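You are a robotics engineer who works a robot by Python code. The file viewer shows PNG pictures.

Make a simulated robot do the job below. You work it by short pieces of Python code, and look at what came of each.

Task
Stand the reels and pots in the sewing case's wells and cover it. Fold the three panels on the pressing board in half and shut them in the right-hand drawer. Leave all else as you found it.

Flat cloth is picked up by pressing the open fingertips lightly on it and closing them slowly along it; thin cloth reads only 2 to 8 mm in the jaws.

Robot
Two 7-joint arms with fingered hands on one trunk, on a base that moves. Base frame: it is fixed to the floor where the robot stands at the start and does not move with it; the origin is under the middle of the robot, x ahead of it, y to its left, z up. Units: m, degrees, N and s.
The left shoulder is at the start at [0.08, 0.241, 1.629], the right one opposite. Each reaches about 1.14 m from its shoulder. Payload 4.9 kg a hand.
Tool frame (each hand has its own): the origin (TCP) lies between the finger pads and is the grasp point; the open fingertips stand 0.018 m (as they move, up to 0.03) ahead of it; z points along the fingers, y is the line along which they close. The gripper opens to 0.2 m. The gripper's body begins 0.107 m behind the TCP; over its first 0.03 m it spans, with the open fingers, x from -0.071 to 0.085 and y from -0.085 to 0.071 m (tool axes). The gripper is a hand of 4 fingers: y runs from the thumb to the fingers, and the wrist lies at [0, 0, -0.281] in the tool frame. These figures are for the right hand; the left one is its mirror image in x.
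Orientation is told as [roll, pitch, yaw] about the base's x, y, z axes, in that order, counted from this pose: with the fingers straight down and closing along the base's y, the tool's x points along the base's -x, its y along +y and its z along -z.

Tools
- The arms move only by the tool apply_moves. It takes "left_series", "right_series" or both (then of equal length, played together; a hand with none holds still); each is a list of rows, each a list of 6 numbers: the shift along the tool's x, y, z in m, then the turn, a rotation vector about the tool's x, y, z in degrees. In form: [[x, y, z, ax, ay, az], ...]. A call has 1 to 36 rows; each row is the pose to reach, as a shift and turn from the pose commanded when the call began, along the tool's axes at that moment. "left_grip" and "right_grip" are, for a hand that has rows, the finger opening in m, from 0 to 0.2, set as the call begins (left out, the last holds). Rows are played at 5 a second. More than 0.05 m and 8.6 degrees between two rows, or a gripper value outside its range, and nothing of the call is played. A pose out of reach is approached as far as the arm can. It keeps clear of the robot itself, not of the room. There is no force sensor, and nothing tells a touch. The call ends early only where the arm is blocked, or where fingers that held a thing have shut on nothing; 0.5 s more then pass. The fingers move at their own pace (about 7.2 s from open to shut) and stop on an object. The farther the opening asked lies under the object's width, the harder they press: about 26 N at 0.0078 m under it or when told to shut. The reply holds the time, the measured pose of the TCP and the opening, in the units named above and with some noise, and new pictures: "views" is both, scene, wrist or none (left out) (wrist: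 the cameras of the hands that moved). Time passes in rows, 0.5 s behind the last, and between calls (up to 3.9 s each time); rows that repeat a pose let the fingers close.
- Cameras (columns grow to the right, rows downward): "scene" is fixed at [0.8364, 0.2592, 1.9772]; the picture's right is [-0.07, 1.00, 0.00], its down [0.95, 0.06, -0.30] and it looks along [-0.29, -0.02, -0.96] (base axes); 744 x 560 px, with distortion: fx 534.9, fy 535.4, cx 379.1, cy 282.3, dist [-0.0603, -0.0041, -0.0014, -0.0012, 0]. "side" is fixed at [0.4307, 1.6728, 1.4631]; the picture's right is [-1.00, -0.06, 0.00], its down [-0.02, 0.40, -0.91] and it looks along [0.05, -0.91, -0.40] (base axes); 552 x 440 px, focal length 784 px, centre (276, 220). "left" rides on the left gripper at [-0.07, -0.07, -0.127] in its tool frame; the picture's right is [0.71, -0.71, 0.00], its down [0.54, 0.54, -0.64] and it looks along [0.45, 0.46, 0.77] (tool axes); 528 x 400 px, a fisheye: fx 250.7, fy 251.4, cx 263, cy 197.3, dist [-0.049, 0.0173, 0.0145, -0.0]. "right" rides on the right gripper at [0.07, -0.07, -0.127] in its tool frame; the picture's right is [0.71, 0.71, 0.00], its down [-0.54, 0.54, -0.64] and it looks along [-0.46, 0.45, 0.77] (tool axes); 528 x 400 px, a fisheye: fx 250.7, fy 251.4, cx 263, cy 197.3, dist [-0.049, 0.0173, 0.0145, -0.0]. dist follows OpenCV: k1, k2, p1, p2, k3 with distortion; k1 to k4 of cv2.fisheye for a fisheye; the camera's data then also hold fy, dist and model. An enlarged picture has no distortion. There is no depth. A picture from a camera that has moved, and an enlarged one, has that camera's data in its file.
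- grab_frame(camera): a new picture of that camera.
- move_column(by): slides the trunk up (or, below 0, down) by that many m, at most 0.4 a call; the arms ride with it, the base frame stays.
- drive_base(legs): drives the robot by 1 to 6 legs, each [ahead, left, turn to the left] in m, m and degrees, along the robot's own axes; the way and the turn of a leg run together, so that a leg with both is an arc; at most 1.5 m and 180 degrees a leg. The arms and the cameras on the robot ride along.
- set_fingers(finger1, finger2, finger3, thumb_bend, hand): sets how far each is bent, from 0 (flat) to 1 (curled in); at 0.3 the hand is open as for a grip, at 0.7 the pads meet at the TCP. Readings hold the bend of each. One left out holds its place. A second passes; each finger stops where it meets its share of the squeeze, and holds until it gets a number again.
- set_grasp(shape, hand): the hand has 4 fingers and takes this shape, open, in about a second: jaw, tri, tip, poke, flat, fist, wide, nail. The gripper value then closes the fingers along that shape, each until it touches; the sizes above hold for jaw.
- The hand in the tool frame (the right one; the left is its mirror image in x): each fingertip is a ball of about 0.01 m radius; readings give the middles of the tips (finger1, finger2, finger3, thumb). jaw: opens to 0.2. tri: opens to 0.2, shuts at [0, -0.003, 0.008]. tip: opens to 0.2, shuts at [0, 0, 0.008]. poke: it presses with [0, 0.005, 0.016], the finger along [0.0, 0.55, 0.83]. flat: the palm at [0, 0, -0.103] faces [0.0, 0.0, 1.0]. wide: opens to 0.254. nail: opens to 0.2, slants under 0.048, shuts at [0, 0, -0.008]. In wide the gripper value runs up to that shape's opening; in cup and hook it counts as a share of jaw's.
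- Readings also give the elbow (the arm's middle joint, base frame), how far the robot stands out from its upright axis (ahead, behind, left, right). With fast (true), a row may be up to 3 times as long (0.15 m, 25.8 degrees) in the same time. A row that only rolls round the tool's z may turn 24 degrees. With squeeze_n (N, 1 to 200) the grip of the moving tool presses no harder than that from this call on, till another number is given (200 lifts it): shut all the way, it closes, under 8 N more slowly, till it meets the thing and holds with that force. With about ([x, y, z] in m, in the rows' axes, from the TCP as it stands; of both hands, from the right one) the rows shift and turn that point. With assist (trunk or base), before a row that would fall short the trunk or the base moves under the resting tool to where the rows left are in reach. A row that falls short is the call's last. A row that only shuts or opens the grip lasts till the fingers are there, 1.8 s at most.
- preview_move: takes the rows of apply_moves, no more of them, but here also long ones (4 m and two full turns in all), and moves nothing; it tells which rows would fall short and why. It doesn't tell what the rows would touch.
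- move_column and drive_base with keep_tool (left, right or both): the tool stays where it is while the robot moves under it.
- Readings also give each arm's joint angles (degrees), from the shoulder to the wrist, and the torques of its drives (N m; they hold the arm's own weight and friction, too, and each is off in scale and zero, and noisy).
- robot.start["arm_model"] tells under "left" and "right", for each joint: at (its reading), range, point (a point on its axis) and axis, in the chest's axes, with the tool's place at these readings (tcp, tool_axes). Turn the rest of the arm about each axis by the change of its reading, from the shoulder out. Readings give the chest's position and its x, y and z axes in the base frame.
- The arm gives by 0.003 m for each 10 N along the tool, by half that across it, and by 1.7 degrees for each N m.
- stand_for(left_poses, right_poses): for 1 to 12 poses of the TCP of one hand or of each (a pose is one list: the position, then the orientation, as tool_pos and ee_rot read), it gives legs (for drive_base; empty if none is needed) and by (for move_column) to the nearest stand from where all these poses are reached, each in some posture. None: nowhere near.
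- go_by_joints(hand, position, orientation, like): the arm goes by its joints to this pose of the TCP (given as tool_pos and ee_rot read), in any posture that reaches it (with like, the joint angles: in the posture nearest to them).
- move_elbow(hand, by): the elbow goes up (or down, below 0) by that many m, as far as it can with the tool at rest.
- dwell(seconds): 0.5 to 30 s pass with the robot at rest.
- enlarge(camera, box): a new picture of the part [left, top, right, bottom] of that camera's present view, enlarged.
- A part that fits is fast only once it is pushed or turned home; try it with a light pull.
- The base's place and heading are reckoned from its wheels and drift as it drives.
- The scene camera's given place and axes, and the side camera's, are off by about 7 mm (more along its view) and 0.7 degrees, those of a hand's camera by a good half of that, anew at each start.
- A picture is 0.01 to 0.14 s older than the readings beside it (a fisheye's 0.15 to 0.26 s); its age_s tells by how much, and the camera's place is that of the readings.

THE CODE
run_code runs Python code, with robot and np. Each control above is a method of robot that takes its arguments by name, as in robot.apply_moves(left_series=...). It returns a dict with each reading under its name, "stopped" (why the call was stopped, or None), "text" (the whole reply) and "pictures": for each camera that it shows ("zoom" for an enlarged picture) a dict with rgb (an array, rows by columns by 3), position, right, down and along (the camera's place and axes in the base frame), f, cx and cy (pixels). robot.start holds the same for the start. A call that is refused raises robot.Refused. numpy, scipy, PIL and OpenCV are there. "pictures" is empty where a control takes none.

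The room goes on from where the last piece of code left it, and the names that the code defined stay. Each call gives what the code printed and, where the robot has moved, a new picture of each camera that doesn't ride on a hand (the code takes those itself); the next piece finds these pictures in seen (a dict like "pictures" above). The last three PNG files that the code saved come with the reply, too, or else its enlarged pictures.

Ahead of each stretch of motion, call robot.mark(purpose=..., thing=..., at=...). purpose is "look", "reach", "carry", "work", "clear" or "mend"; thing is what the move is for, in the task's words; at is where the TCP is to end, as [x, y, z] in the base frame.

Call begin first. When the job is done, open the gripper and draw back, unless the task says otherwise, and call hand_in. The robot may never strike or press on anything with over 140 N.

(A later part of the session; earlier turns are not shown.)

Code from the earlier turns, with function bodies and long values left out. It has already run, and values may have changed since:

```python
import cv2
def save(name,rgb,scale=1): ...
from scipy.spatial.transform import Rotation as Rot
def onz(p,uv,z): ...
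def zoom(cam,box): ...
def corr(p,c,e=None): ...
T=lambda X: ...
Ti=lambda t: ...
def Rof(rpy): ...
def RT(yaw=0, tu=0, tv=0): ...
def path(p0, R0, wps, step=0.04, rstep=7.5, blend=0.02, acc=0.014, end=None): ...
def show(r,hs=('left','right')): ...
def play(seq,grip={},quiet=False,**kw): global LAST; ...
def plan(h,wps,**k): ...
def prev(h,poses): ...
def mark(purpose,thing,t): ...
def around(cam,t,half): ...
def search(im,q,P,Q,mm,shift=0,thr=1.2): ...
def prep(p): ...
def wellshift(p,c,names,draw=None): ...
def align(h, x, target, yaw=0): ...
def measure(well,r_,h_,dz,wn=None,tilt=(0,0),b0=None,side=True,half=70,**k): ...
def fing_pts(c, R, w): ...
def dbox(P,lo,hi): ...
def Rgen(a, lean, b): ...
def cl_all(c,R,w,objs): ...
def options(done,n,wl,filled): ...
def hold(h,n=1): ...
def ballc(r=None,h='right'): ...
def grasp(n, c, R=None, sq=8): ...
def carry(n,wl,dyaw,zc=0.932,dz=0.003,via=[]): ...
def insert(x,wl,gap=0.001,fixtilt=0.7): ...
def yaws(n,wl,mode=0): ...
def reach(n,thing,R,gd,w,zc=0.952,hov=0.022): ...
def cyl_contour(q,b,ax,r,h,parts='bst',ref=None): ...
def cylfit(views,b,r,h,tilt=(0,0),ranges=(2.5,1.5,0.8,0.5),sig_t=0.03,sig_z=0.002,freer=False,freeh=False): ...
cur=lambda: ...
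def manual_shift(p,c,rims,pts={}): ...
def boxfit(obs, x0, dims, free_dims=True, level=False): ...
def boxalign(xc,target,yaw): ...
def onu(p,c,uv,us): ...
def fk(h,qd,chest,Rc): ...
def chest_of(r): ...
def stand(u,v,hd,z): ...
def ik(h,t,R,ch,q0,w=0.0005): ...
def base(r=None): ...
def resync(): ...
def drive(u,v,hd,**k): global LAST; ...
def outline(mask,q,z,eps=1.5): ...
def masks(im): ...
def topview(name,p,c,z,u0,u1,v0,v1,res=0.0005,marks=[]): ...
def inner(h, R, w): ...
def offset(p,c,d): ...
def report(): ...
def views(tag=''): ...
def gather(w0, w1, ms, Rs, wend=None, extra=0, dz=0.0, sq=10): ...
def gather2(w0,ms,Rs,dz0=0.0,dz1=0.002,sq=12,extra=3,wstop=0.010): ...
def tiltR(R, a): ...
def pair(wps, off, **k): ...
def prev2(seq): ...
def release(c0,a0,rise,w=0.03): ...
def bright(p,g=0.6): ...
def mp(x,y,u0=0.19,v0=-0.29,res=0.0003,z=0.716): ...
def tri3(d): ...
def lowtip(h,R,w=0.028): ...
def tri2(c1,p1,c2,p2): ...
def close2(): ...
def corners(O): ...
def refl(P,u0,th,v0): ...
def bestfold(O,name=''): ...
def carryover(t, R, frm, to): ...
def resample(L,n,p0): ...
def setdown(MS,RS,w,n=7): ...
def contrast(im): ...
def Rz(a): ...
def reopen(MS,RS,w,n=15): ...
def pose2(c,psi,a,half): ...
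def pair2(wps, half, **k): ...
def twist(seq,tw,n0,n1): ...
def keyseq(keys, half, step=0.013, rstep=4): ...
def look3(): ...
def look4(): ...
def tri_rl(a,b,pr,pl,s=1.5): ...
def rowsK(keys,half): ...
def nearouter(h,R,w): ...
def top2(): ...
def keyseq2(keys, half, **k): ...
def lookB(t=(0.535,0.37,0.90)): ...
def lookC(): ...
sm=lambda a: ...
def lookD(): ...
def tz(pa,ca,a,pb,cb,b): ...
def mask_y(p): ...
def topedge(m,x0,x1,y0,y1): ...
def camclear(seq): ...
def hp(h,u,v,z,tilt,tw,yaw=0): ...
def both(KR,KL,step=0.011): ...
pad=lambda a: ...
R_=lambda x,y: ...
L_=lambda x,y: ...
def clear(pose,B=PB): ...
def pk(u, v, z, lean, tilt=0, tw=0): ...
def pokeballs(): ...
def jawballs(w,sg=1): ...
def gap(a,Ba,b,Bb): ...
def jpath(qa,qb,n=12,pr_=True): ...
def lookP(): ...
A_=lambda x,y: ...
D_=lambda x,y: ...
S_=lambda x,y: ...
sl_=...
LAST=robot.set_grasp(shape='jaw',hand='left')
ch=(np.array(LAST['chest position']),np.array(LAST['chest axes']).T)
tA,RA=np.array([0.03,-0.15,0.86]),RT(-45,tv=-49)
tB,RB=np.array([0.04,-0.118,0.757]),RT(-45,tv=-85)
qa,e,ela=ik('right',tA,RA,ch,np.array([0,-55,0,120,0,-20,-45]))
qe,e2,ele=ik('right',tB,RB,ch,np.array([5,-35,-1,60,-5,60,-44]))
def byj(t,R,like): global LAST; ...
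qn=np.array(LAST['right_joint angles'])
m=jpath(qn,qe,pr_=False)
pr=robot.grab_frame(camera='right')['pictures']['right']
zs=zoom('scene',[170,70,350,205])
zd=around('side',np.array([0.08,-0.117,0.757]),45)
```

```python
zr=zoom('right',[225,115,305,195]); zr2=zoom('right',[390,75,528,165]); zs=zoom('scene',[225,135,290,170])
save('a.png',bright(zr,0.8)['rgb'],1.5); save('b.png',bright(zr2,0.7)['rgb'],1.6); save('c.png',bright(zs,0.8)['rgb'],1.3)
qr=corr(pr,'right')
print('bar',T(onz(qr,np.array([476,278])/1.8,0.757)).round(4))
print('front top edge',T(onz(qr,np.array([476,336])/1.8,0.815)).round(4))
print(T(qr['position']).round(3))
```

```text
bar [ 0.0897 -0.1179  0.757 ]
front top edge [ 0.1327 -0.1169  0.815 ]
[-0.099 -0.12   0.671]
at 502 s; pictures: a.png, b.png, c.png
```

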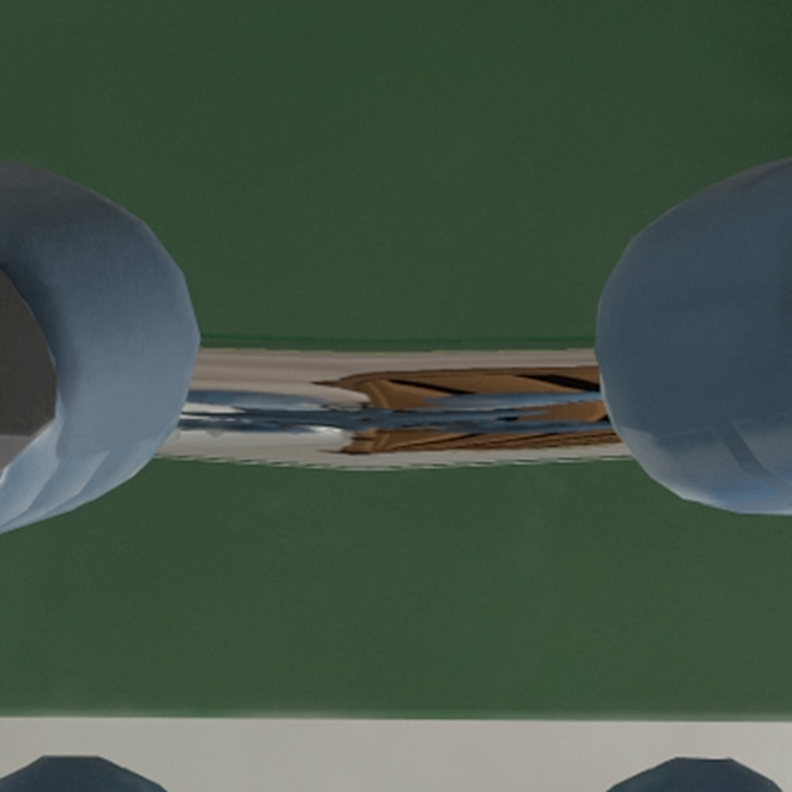

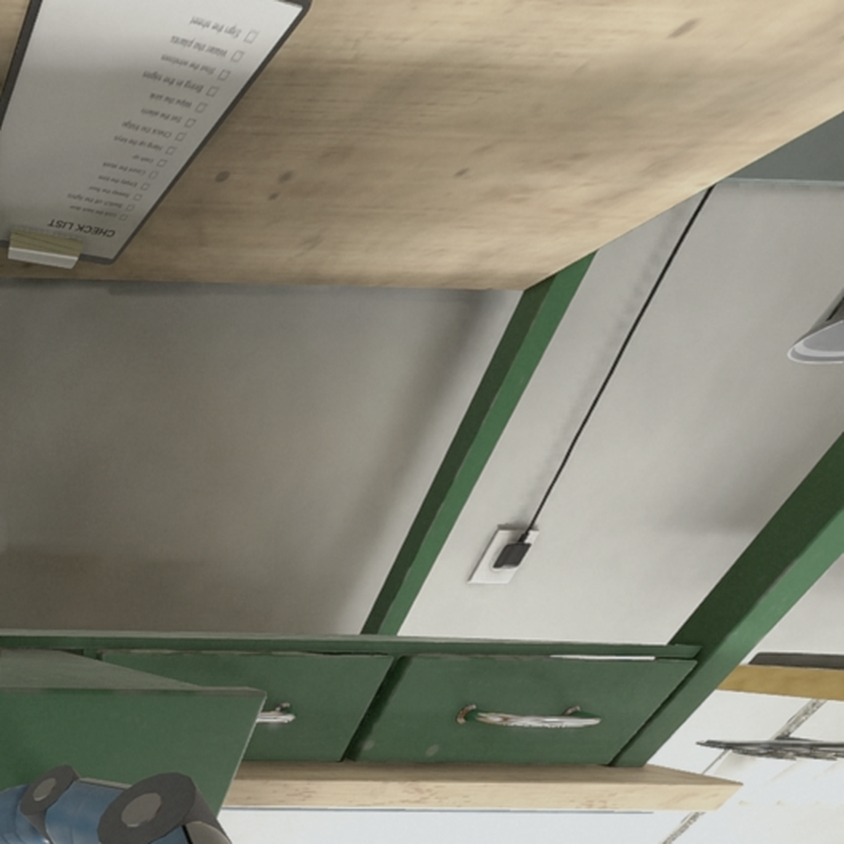

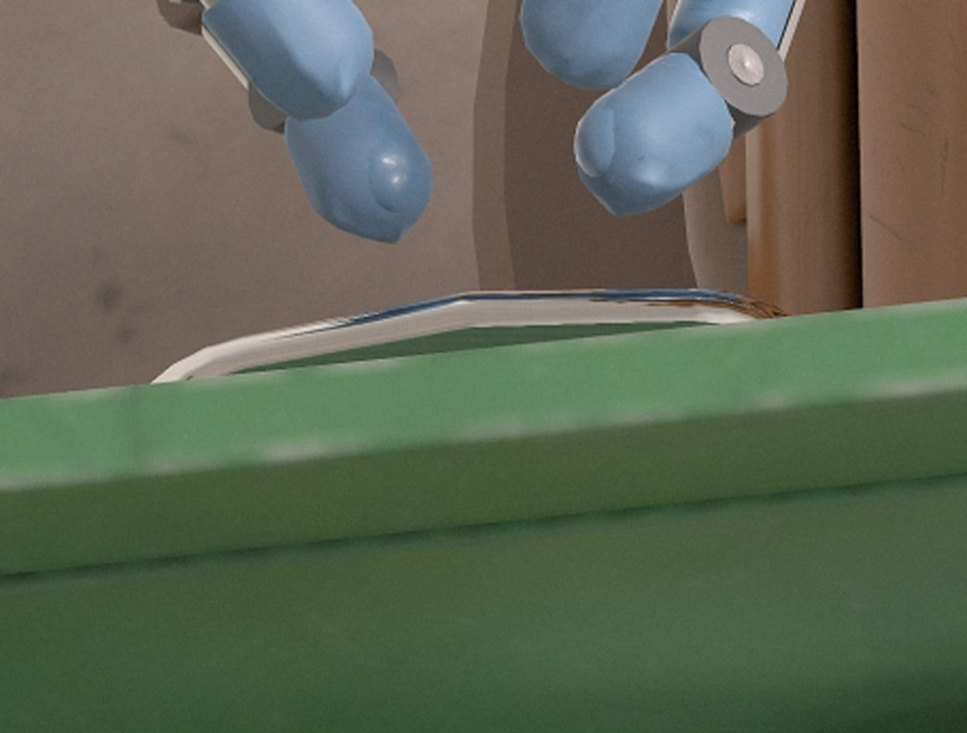

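```python
print('apex',tz(zs,'scene',(468/1.3,312/1.3),zr,'right',(385/1.5,404/1.5)))
us=list(0.04+0.026*np.array([0.06,0.18,0.33,0.48,0.62,0.75,0.88,1.0]))
P=path(Ti(np.array([0.066,-0.118,0.758])),RB,[(Ti(np.array([0.396,-0.118,0.758])),None)],step=0.021,acc=0.003,end=0.0028)
poses=[(Ti(np.array([u,-0.118,0.758])),RB) for u in us]+P
print(len(poses),[round(T(p[0])[0],3) for p in poses]); t=prev('right',poses); print(t)
JB0=jawballs(0.0); print(clear(poses[-1],JB0)['table'])
assert len(poses)<=36 and 'every row' in t
mark('work','drawer',[0.396,-0.118,0.758])
tqa=np.array(LAST['right_joint torques'])
play({'right':poses},{'right':0.0},squeeze_n=25)
print(LAST['right_fingertips'],LAST['right_joint torques'])
pr=robot.grab_frame(camera='right')['pictures']['right']; pl=robot.grab_frame(camera='left')['pictures']['left']; zd=around('side',np.array([0.38,-0.117,0.78]),50)
save('a.png',bright(pr,0.7)['rgb'],1.8); save('b.png',bright(pl,0.8)['rgb'],1.8); save('c.png',zd['rgb'],1.4)
```

```text
apex (array([ 0.0959, -0.1191,  0.7598]), np.float64(0.9))
31 [np.float64(0.042), np.float64(0.045), np.float64(0.049), np.float64(0.052), np.float64(0.056), np.float64(0.06), np.float64(0.063), np.float64(0.066), np.float64(0.068), np.float64(0.072), np.float64(0.08), np.float64(0.091), np.float64(0.104), np.float64(0.121), np.float64(0.14), np.float64(0.161), np.float64(0.182), np.float64(0.202), np.float64(0.223), np.float64(0.244), np.float64(0.265), np.float64(0.286), np.float64(0.306), np.float64(0.327), np.float64(0.345), np.float64(0.36), np.float64(0.373), np.float64(0.383), np.float64(0.39), np.float64(0.394), np.float64(0.396)]
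every row is in reach
right fingertips at the last pose, as now bent (base frame): [[0.413, -0.02, 0.736], [0.416, -0.019, 0.782], [0.425, -0.065, 0.782], [0.421, -0.066, 0.736]]
0.033
t 508.7 stopped None
  right T [ 0.3899 -0.1194  0.7594] err mm [-6.1 -1.4  1.4] deg [-0.2 -0.5 -0.4] grip 0.0031 elbowT [-0.157 -0.138  1.099] q [12.6, -4.7, -15.8, 50.3, 4.7, 39.9, -49.8]
[[0.0123, -0.0006, 0.0089], [0.0007, 0.009, 0.0083], [-0.0122, -0.0001, 0.008], [0.0003, -0.0111, 0.0082]] [-0.39, 12.4, -0.59, 10.93, -0.32, 0.16, 0.1]
at 509 s; pictures: scene, side, a.png, b.png, c.png
```

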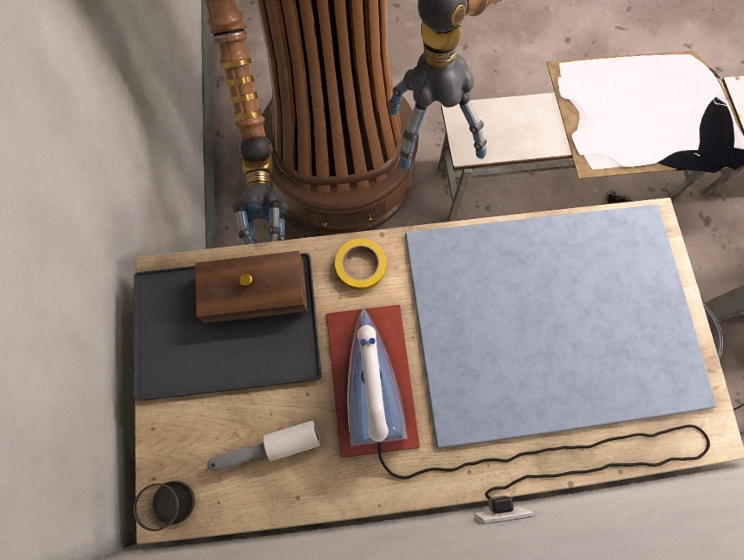

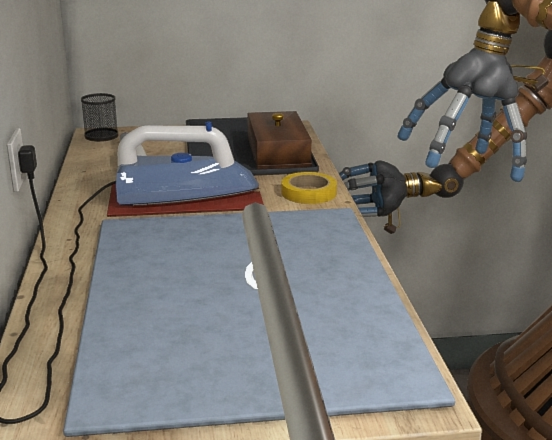

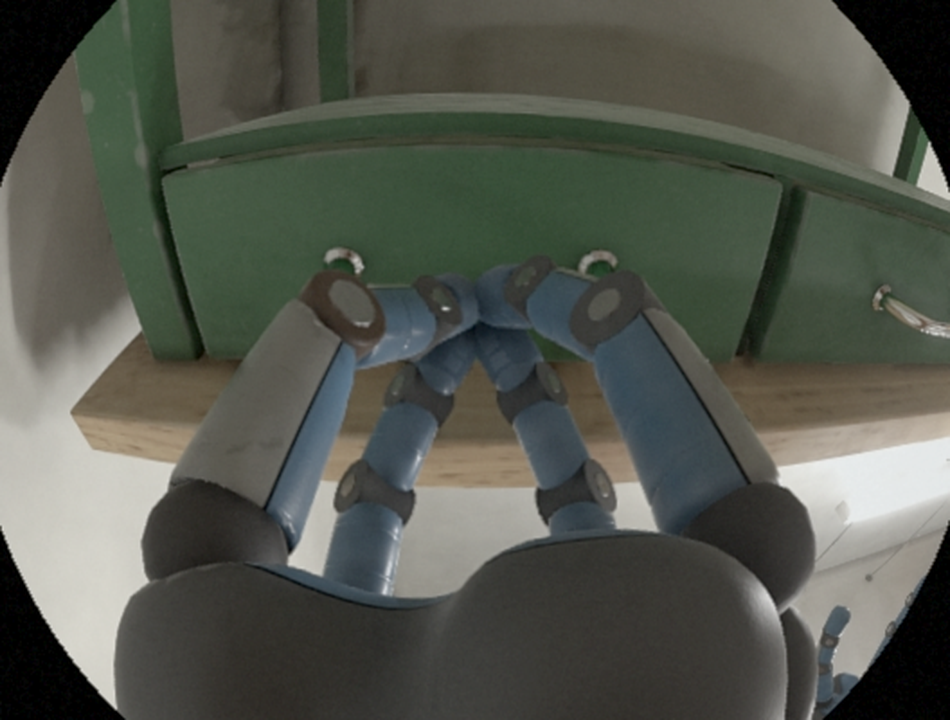

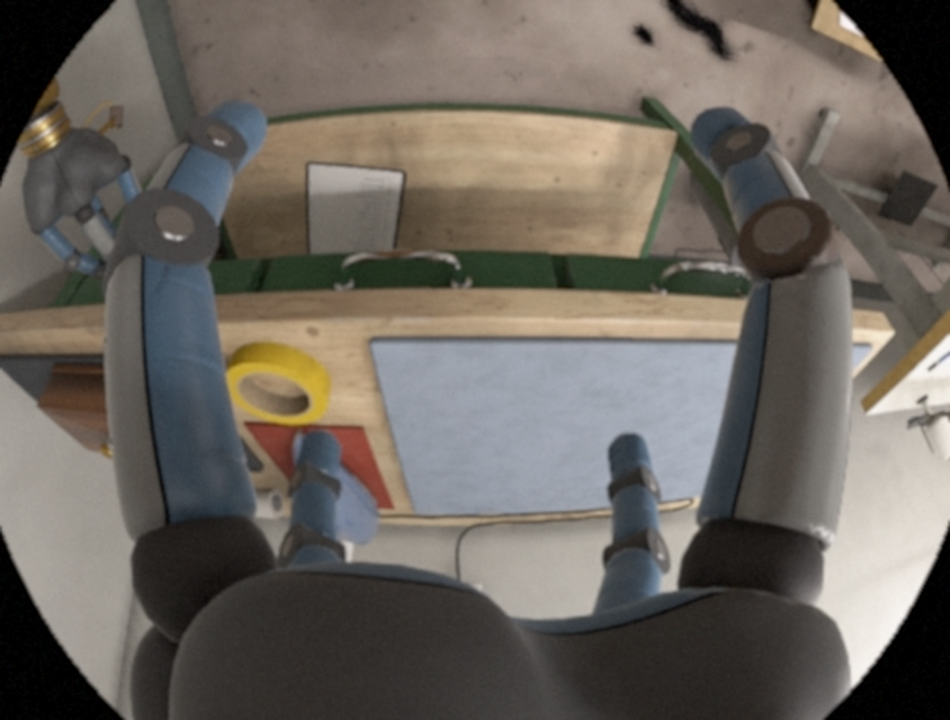

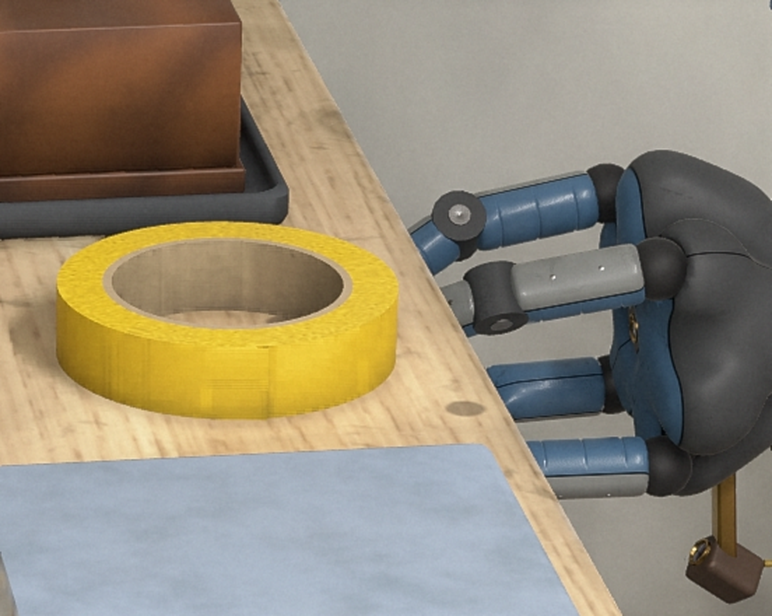

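```python
zr=zoom('right',[390,60,500,170]); save('a.png',bright(zr,0.6)['rgb'],1.6)
topview('b.png',bright(pr,0.6),'right',0.699,0.40,0.53,-0.33,0.35,res=0.0005)
zr2=zoom('right',[60,50,160,150]); save('c.png',bright(zr2,0.6)['rgb'],1.4)
```

```text
at 509 s; pictures: a.png, b.png, c.png
```

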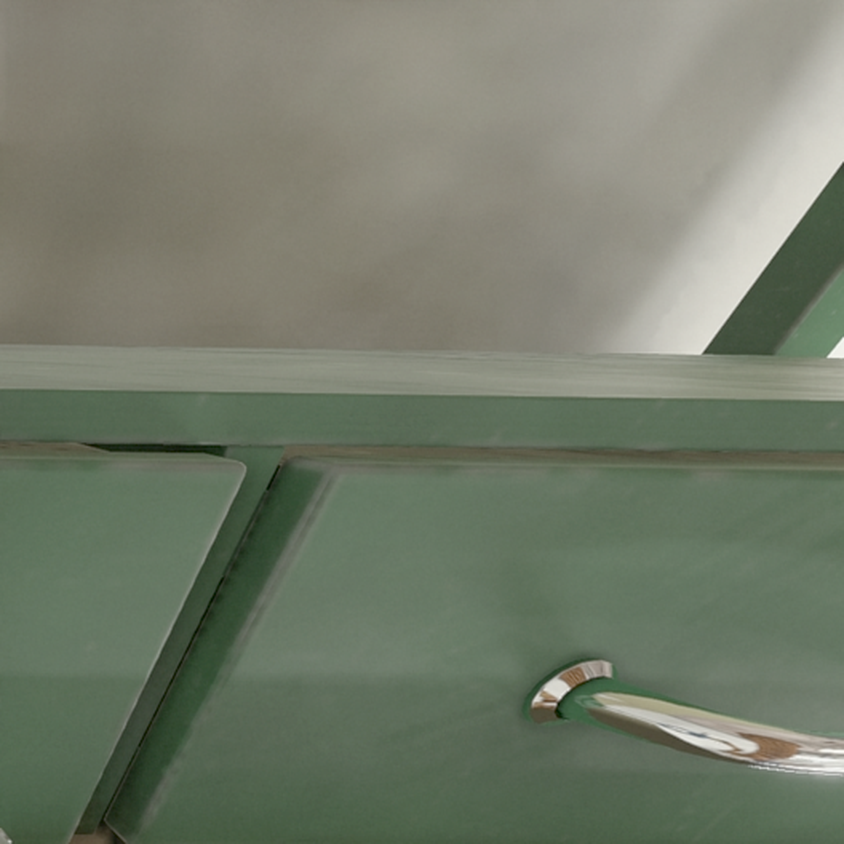

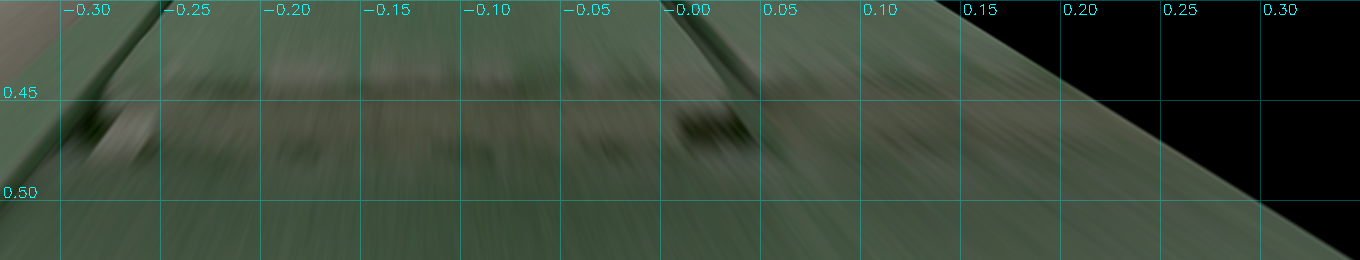

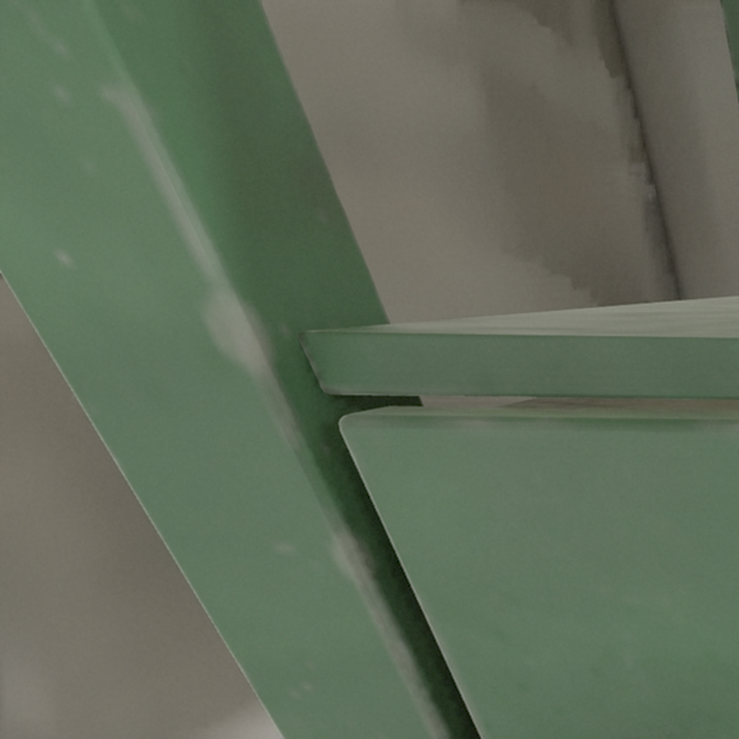

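```python
zr=zoom('right',[370,165,450,225]); save('a.png',bright(zr,0.6)['rgb'],1.6)
qr=corr(pr,'right')
for nm,px,z in (('mount R1',(343,264),0.757),('mount R2',(598,265),0.757),('mount M1',(882,298),0.757)): print(nm,T(onz(qr,np.array(px)/1.8,z)).round(4))
topview('b.png',bright(pr,0.6),'right',0.815,0.42,0.50,-0.33,0.25,res=0.0004)
```

```text
mount R1 [ 0.4498 -0.1847  0.757 ]
mount R2 [ 0.4518 -0.0596  0.757 ]
mount M1 [0.4464 0.1573 0.757 ]
at 509 s; pictures: a.png, b.png
```

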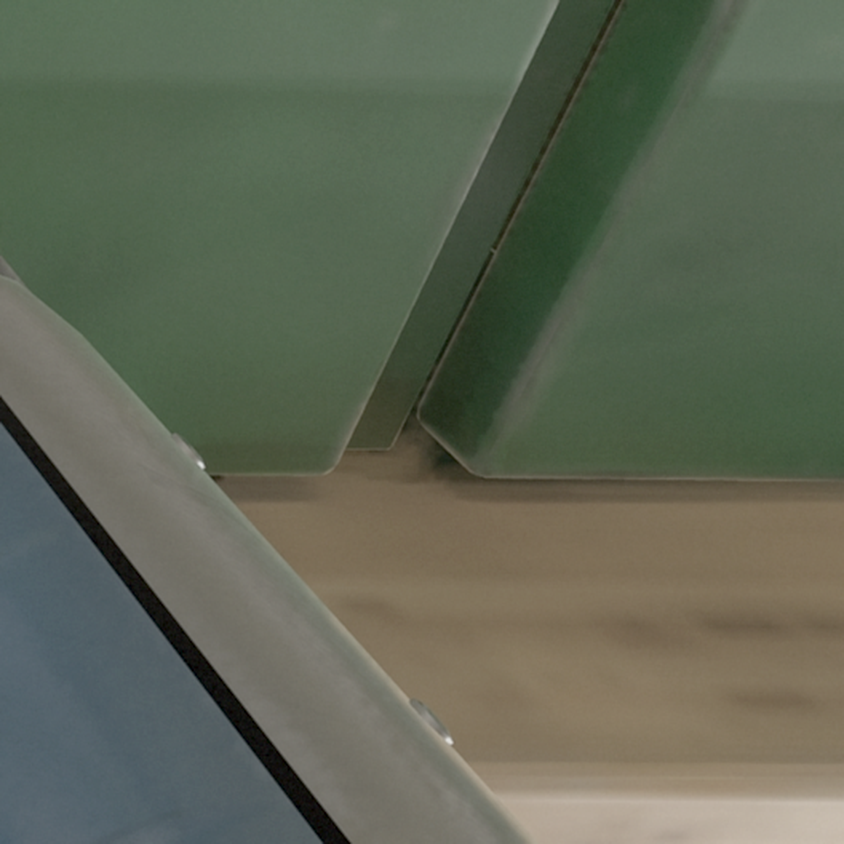

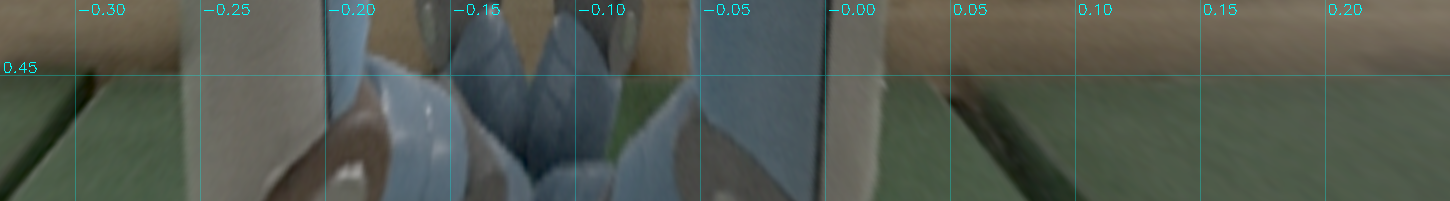

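```python
P=plan('right',[((0.19,-0.118,0.765),RB)],step=0.022,acc=0.005,end=0.004)
t=prev('right',P); print(len(P),t); assert 'every row' in t
mark('clear','drawer',[0.19,-0.118,0.765])
play({'right':P},{'right':0.08})
pr=robot.grab_frame(camera='right')['pictures']['right']; ps=robot.grab_frame(camera='scene')['pictures']['scene']
zr=zoom('right',[340,130,440,230]); zs=zoom('scene',[125,230,335,410]); zd=around('side',np.array([0.5,-0.12,0.9]),45)
save('a.png',np.hstack([cv2.resize(bright(pr,0.7)['rgb'],(697,528)),bright(zr,0.7)['rgb']]),1.4)
s0=robot.start['pictures']['scene']['rgb']; save('b.png',np.hstack([s0,ps['rgb']]),1.2)
a=bright(zs,0.8)['rgb']; b=zd['rgb']; h=max(a.shape[0],b.shape[0]); pad=lambda x:np.pad(x,((0,h-x.shape[0]),(0,0),(0,0))); save('c.png',np.hstack([pad(a),pad(b)]),1.3)
print(LAST['left_grip_width'],LAST['right_grip_width'])
```

```text
15 every row is in reach
right fingertips at the last pose, as now bent (base frame): [[0.215, -0.072, 0.755], [0.215, -0.072, 0.772], [0.218, -0.088, 0.774], [0.217, -0.088, 0.757]]
t 512.0 stopped None
  right T [ 0.1896 -0.1184  0.7661] err mm [-0.4 -0.4  1.1] deg [-0.1 -0.2  0. ] grip 0.0803 elbowT [-0.327 -0.117  1.131] q [8.5, -27.2, -5.5, 67.3, -5.7, 45.0, -43.9]
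0.1994 0.0803
at 512 s; pictures: scene, side, a.png, b.png, c.png
```

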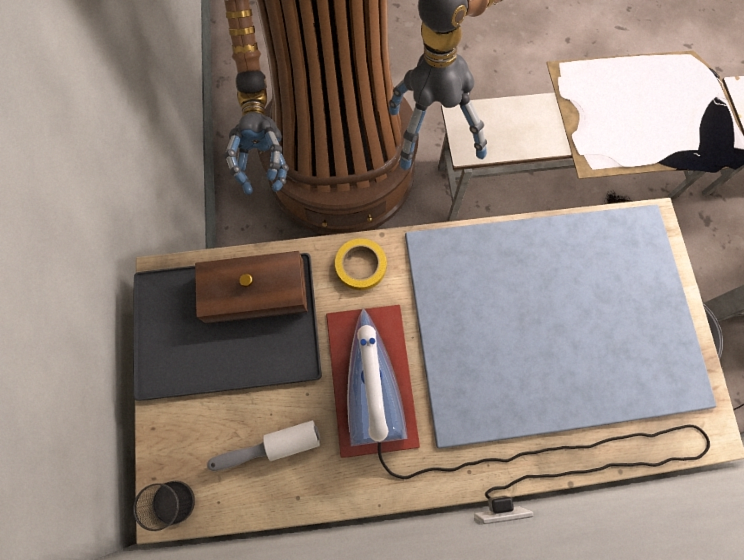

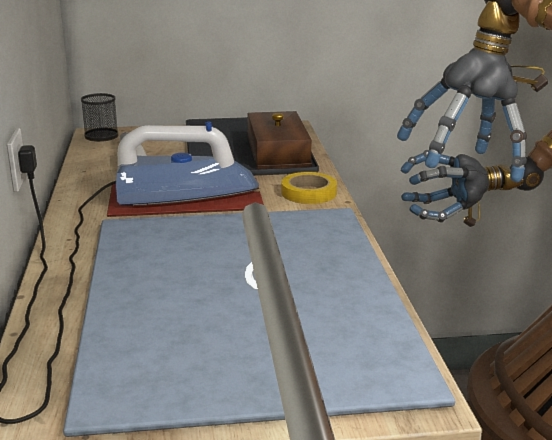

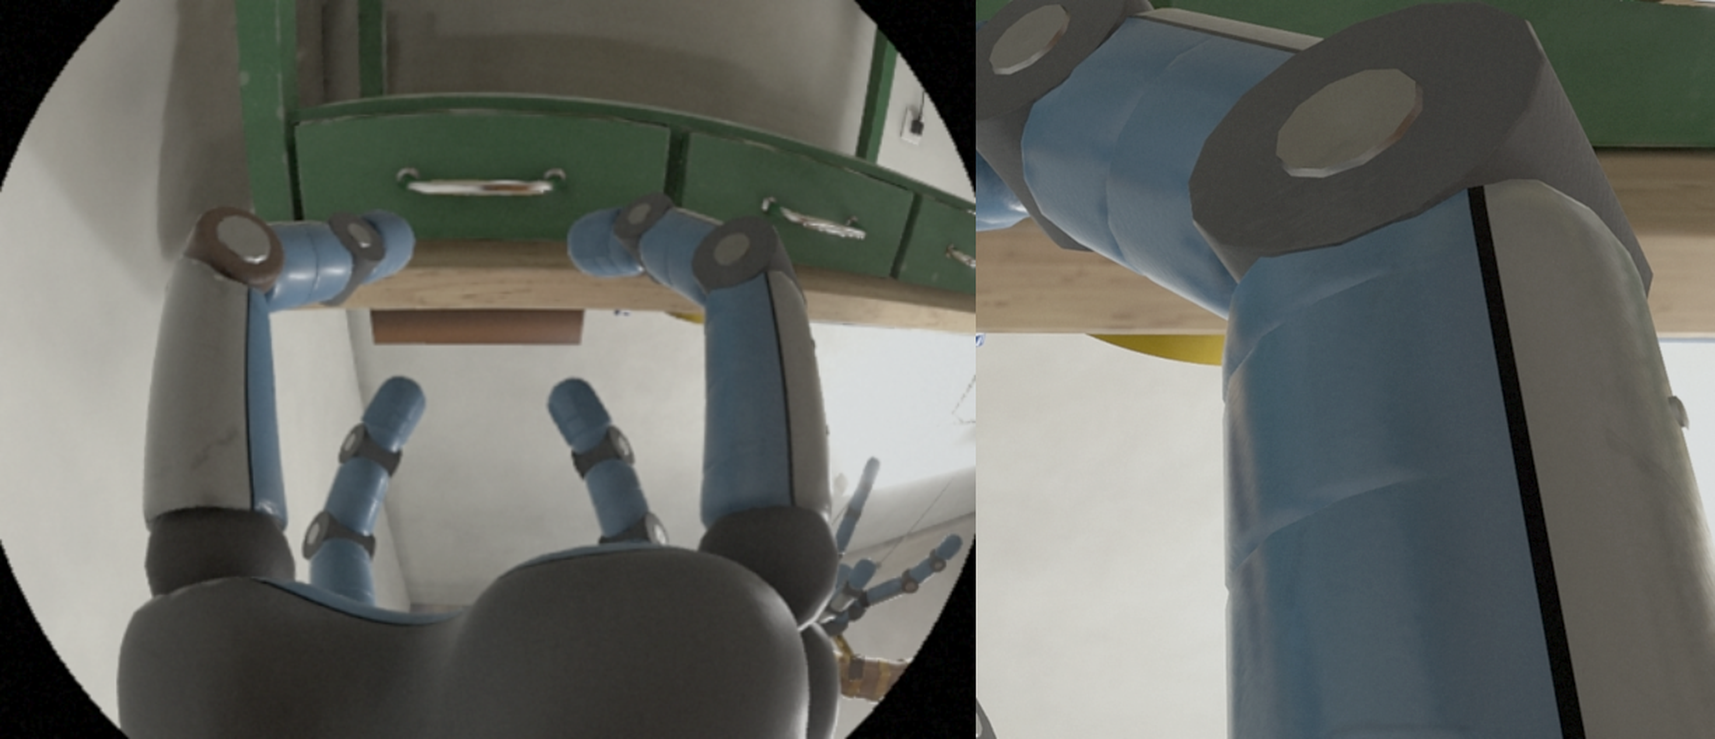

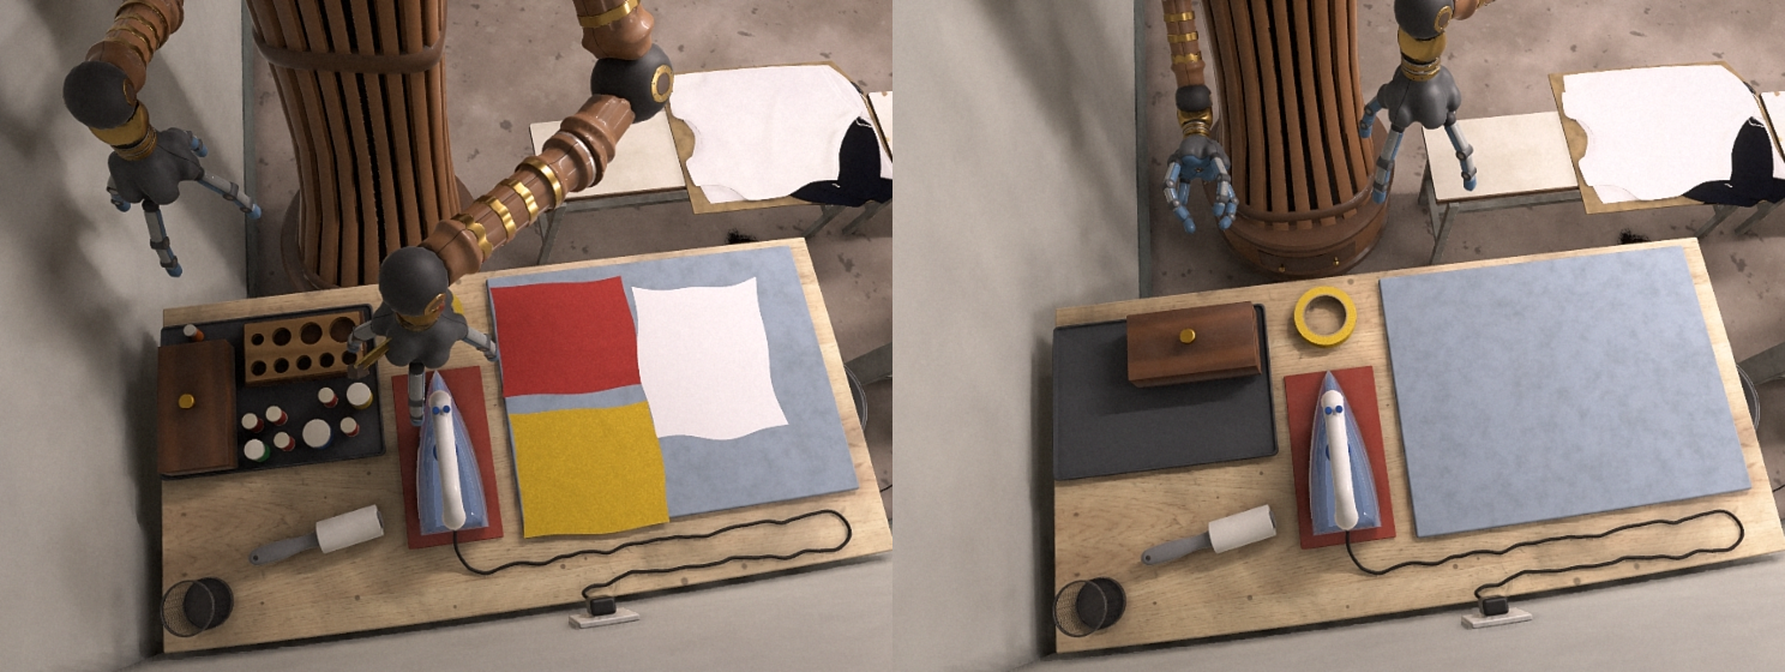

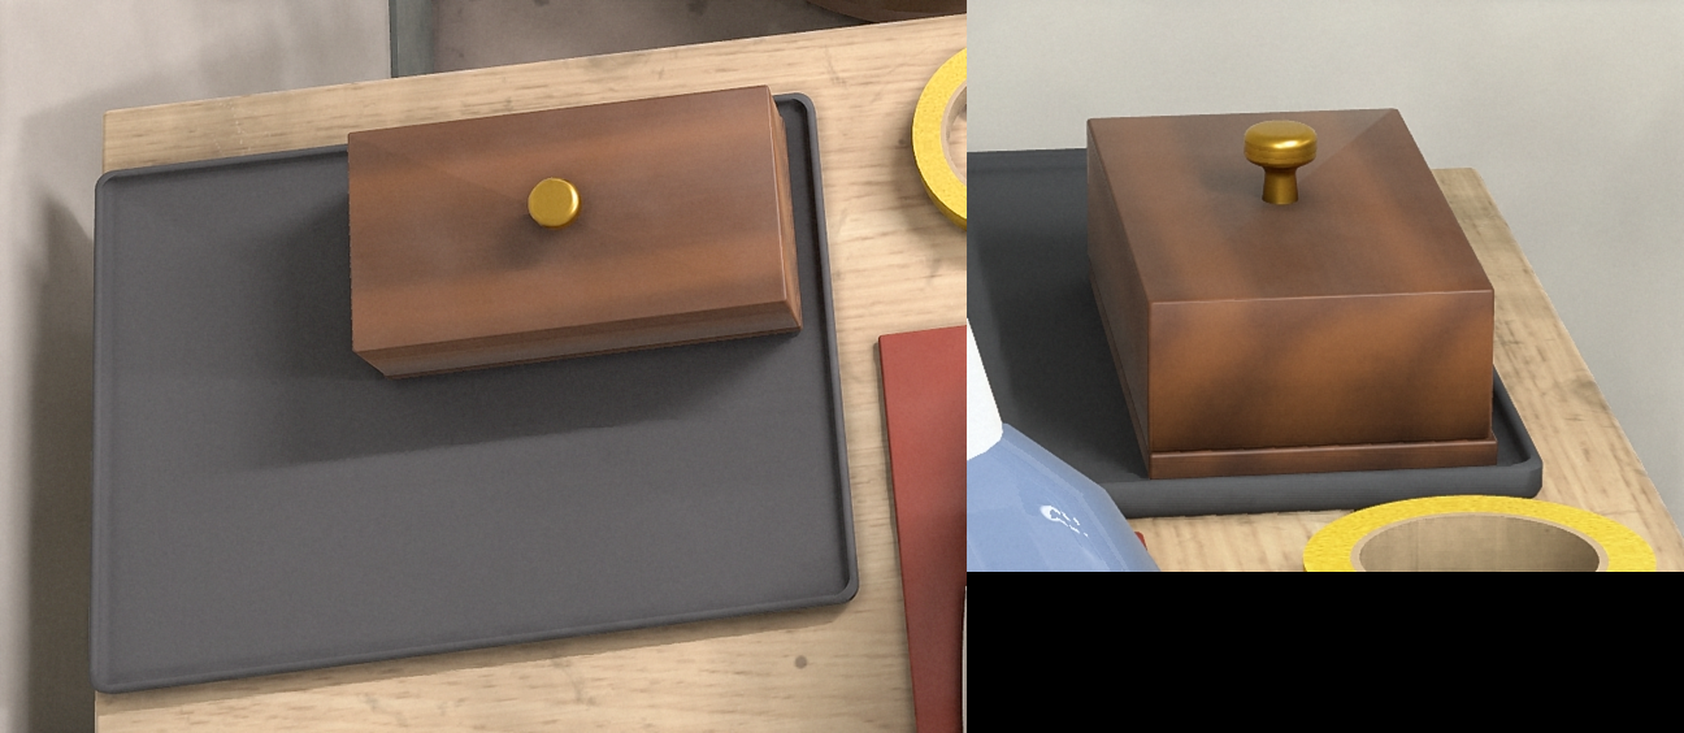

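```python
qr=corr(pr,'right')
for nm,px in (('mount R1',(406,179)),('mount R2',(554,180)),('mount M1',(768,207)),('mount M2',(856,227))): print(nm,T(onz(qr,np.array(px)/1.848,0.757)).round(4))
zr=zoom('right',[330,50,410,130]); zl=zoom('left',[20,110,190,230]); save('a.png',bright(zr,0.6)['rgb'],1.5); save('b.png',bright(zl,0.7)['rgb'],1.5)
```

```text
mount R1 [ 0.4319 -0.1854  0.757 ]
mount R2 [ 0.4308 -0.0629  0.757 ]
mount M1 [0.4265 0.1469 0.757 ]
mount M2 [0.4222 0.2718 0.757 ]
at 512 s; pictures: a.png, b.png
```

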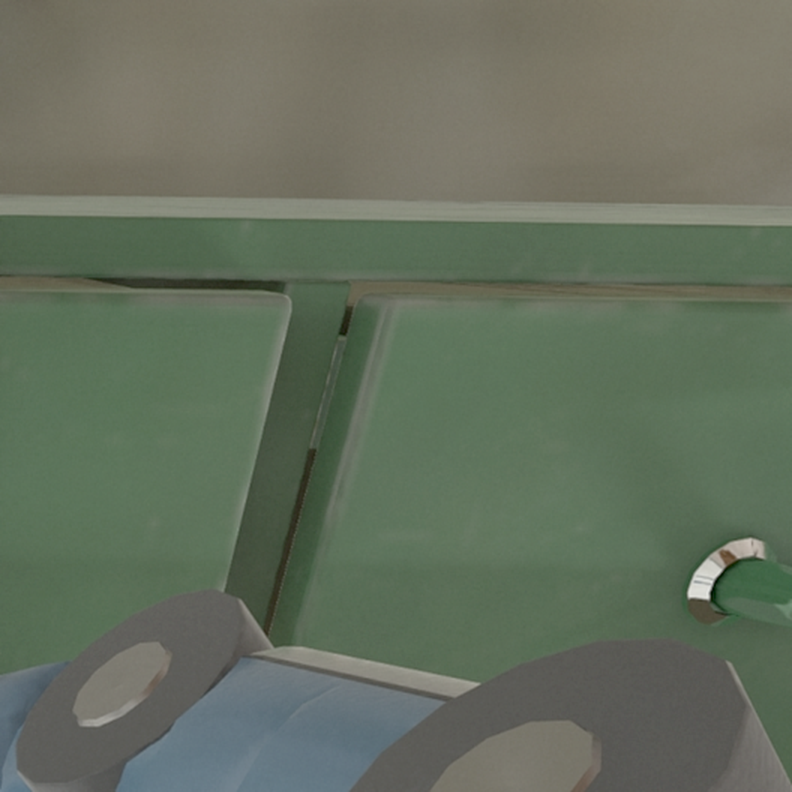

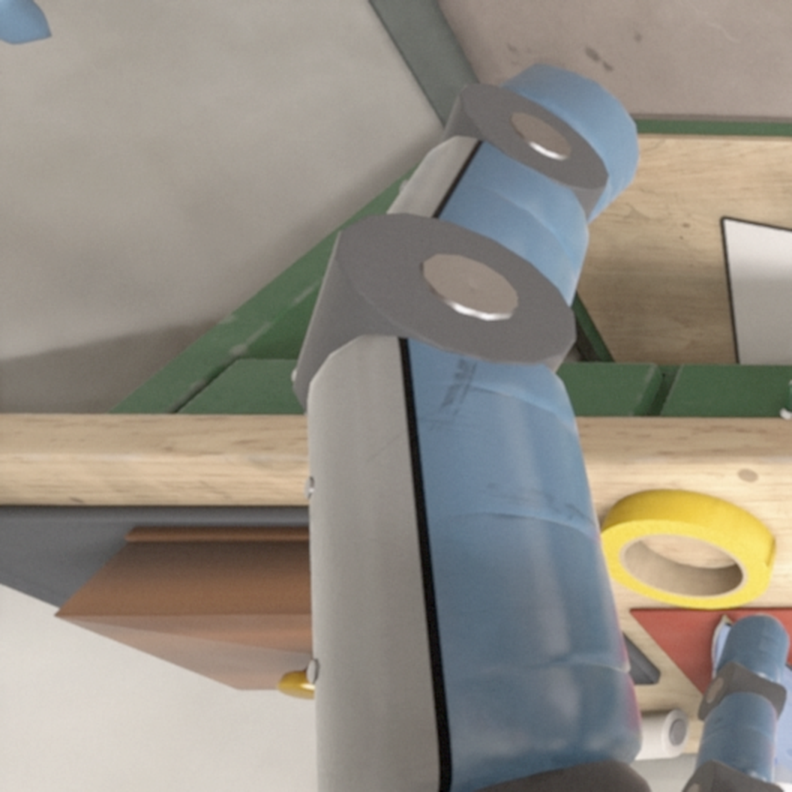

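Request:
hand_in()

```text
Handed in.
```

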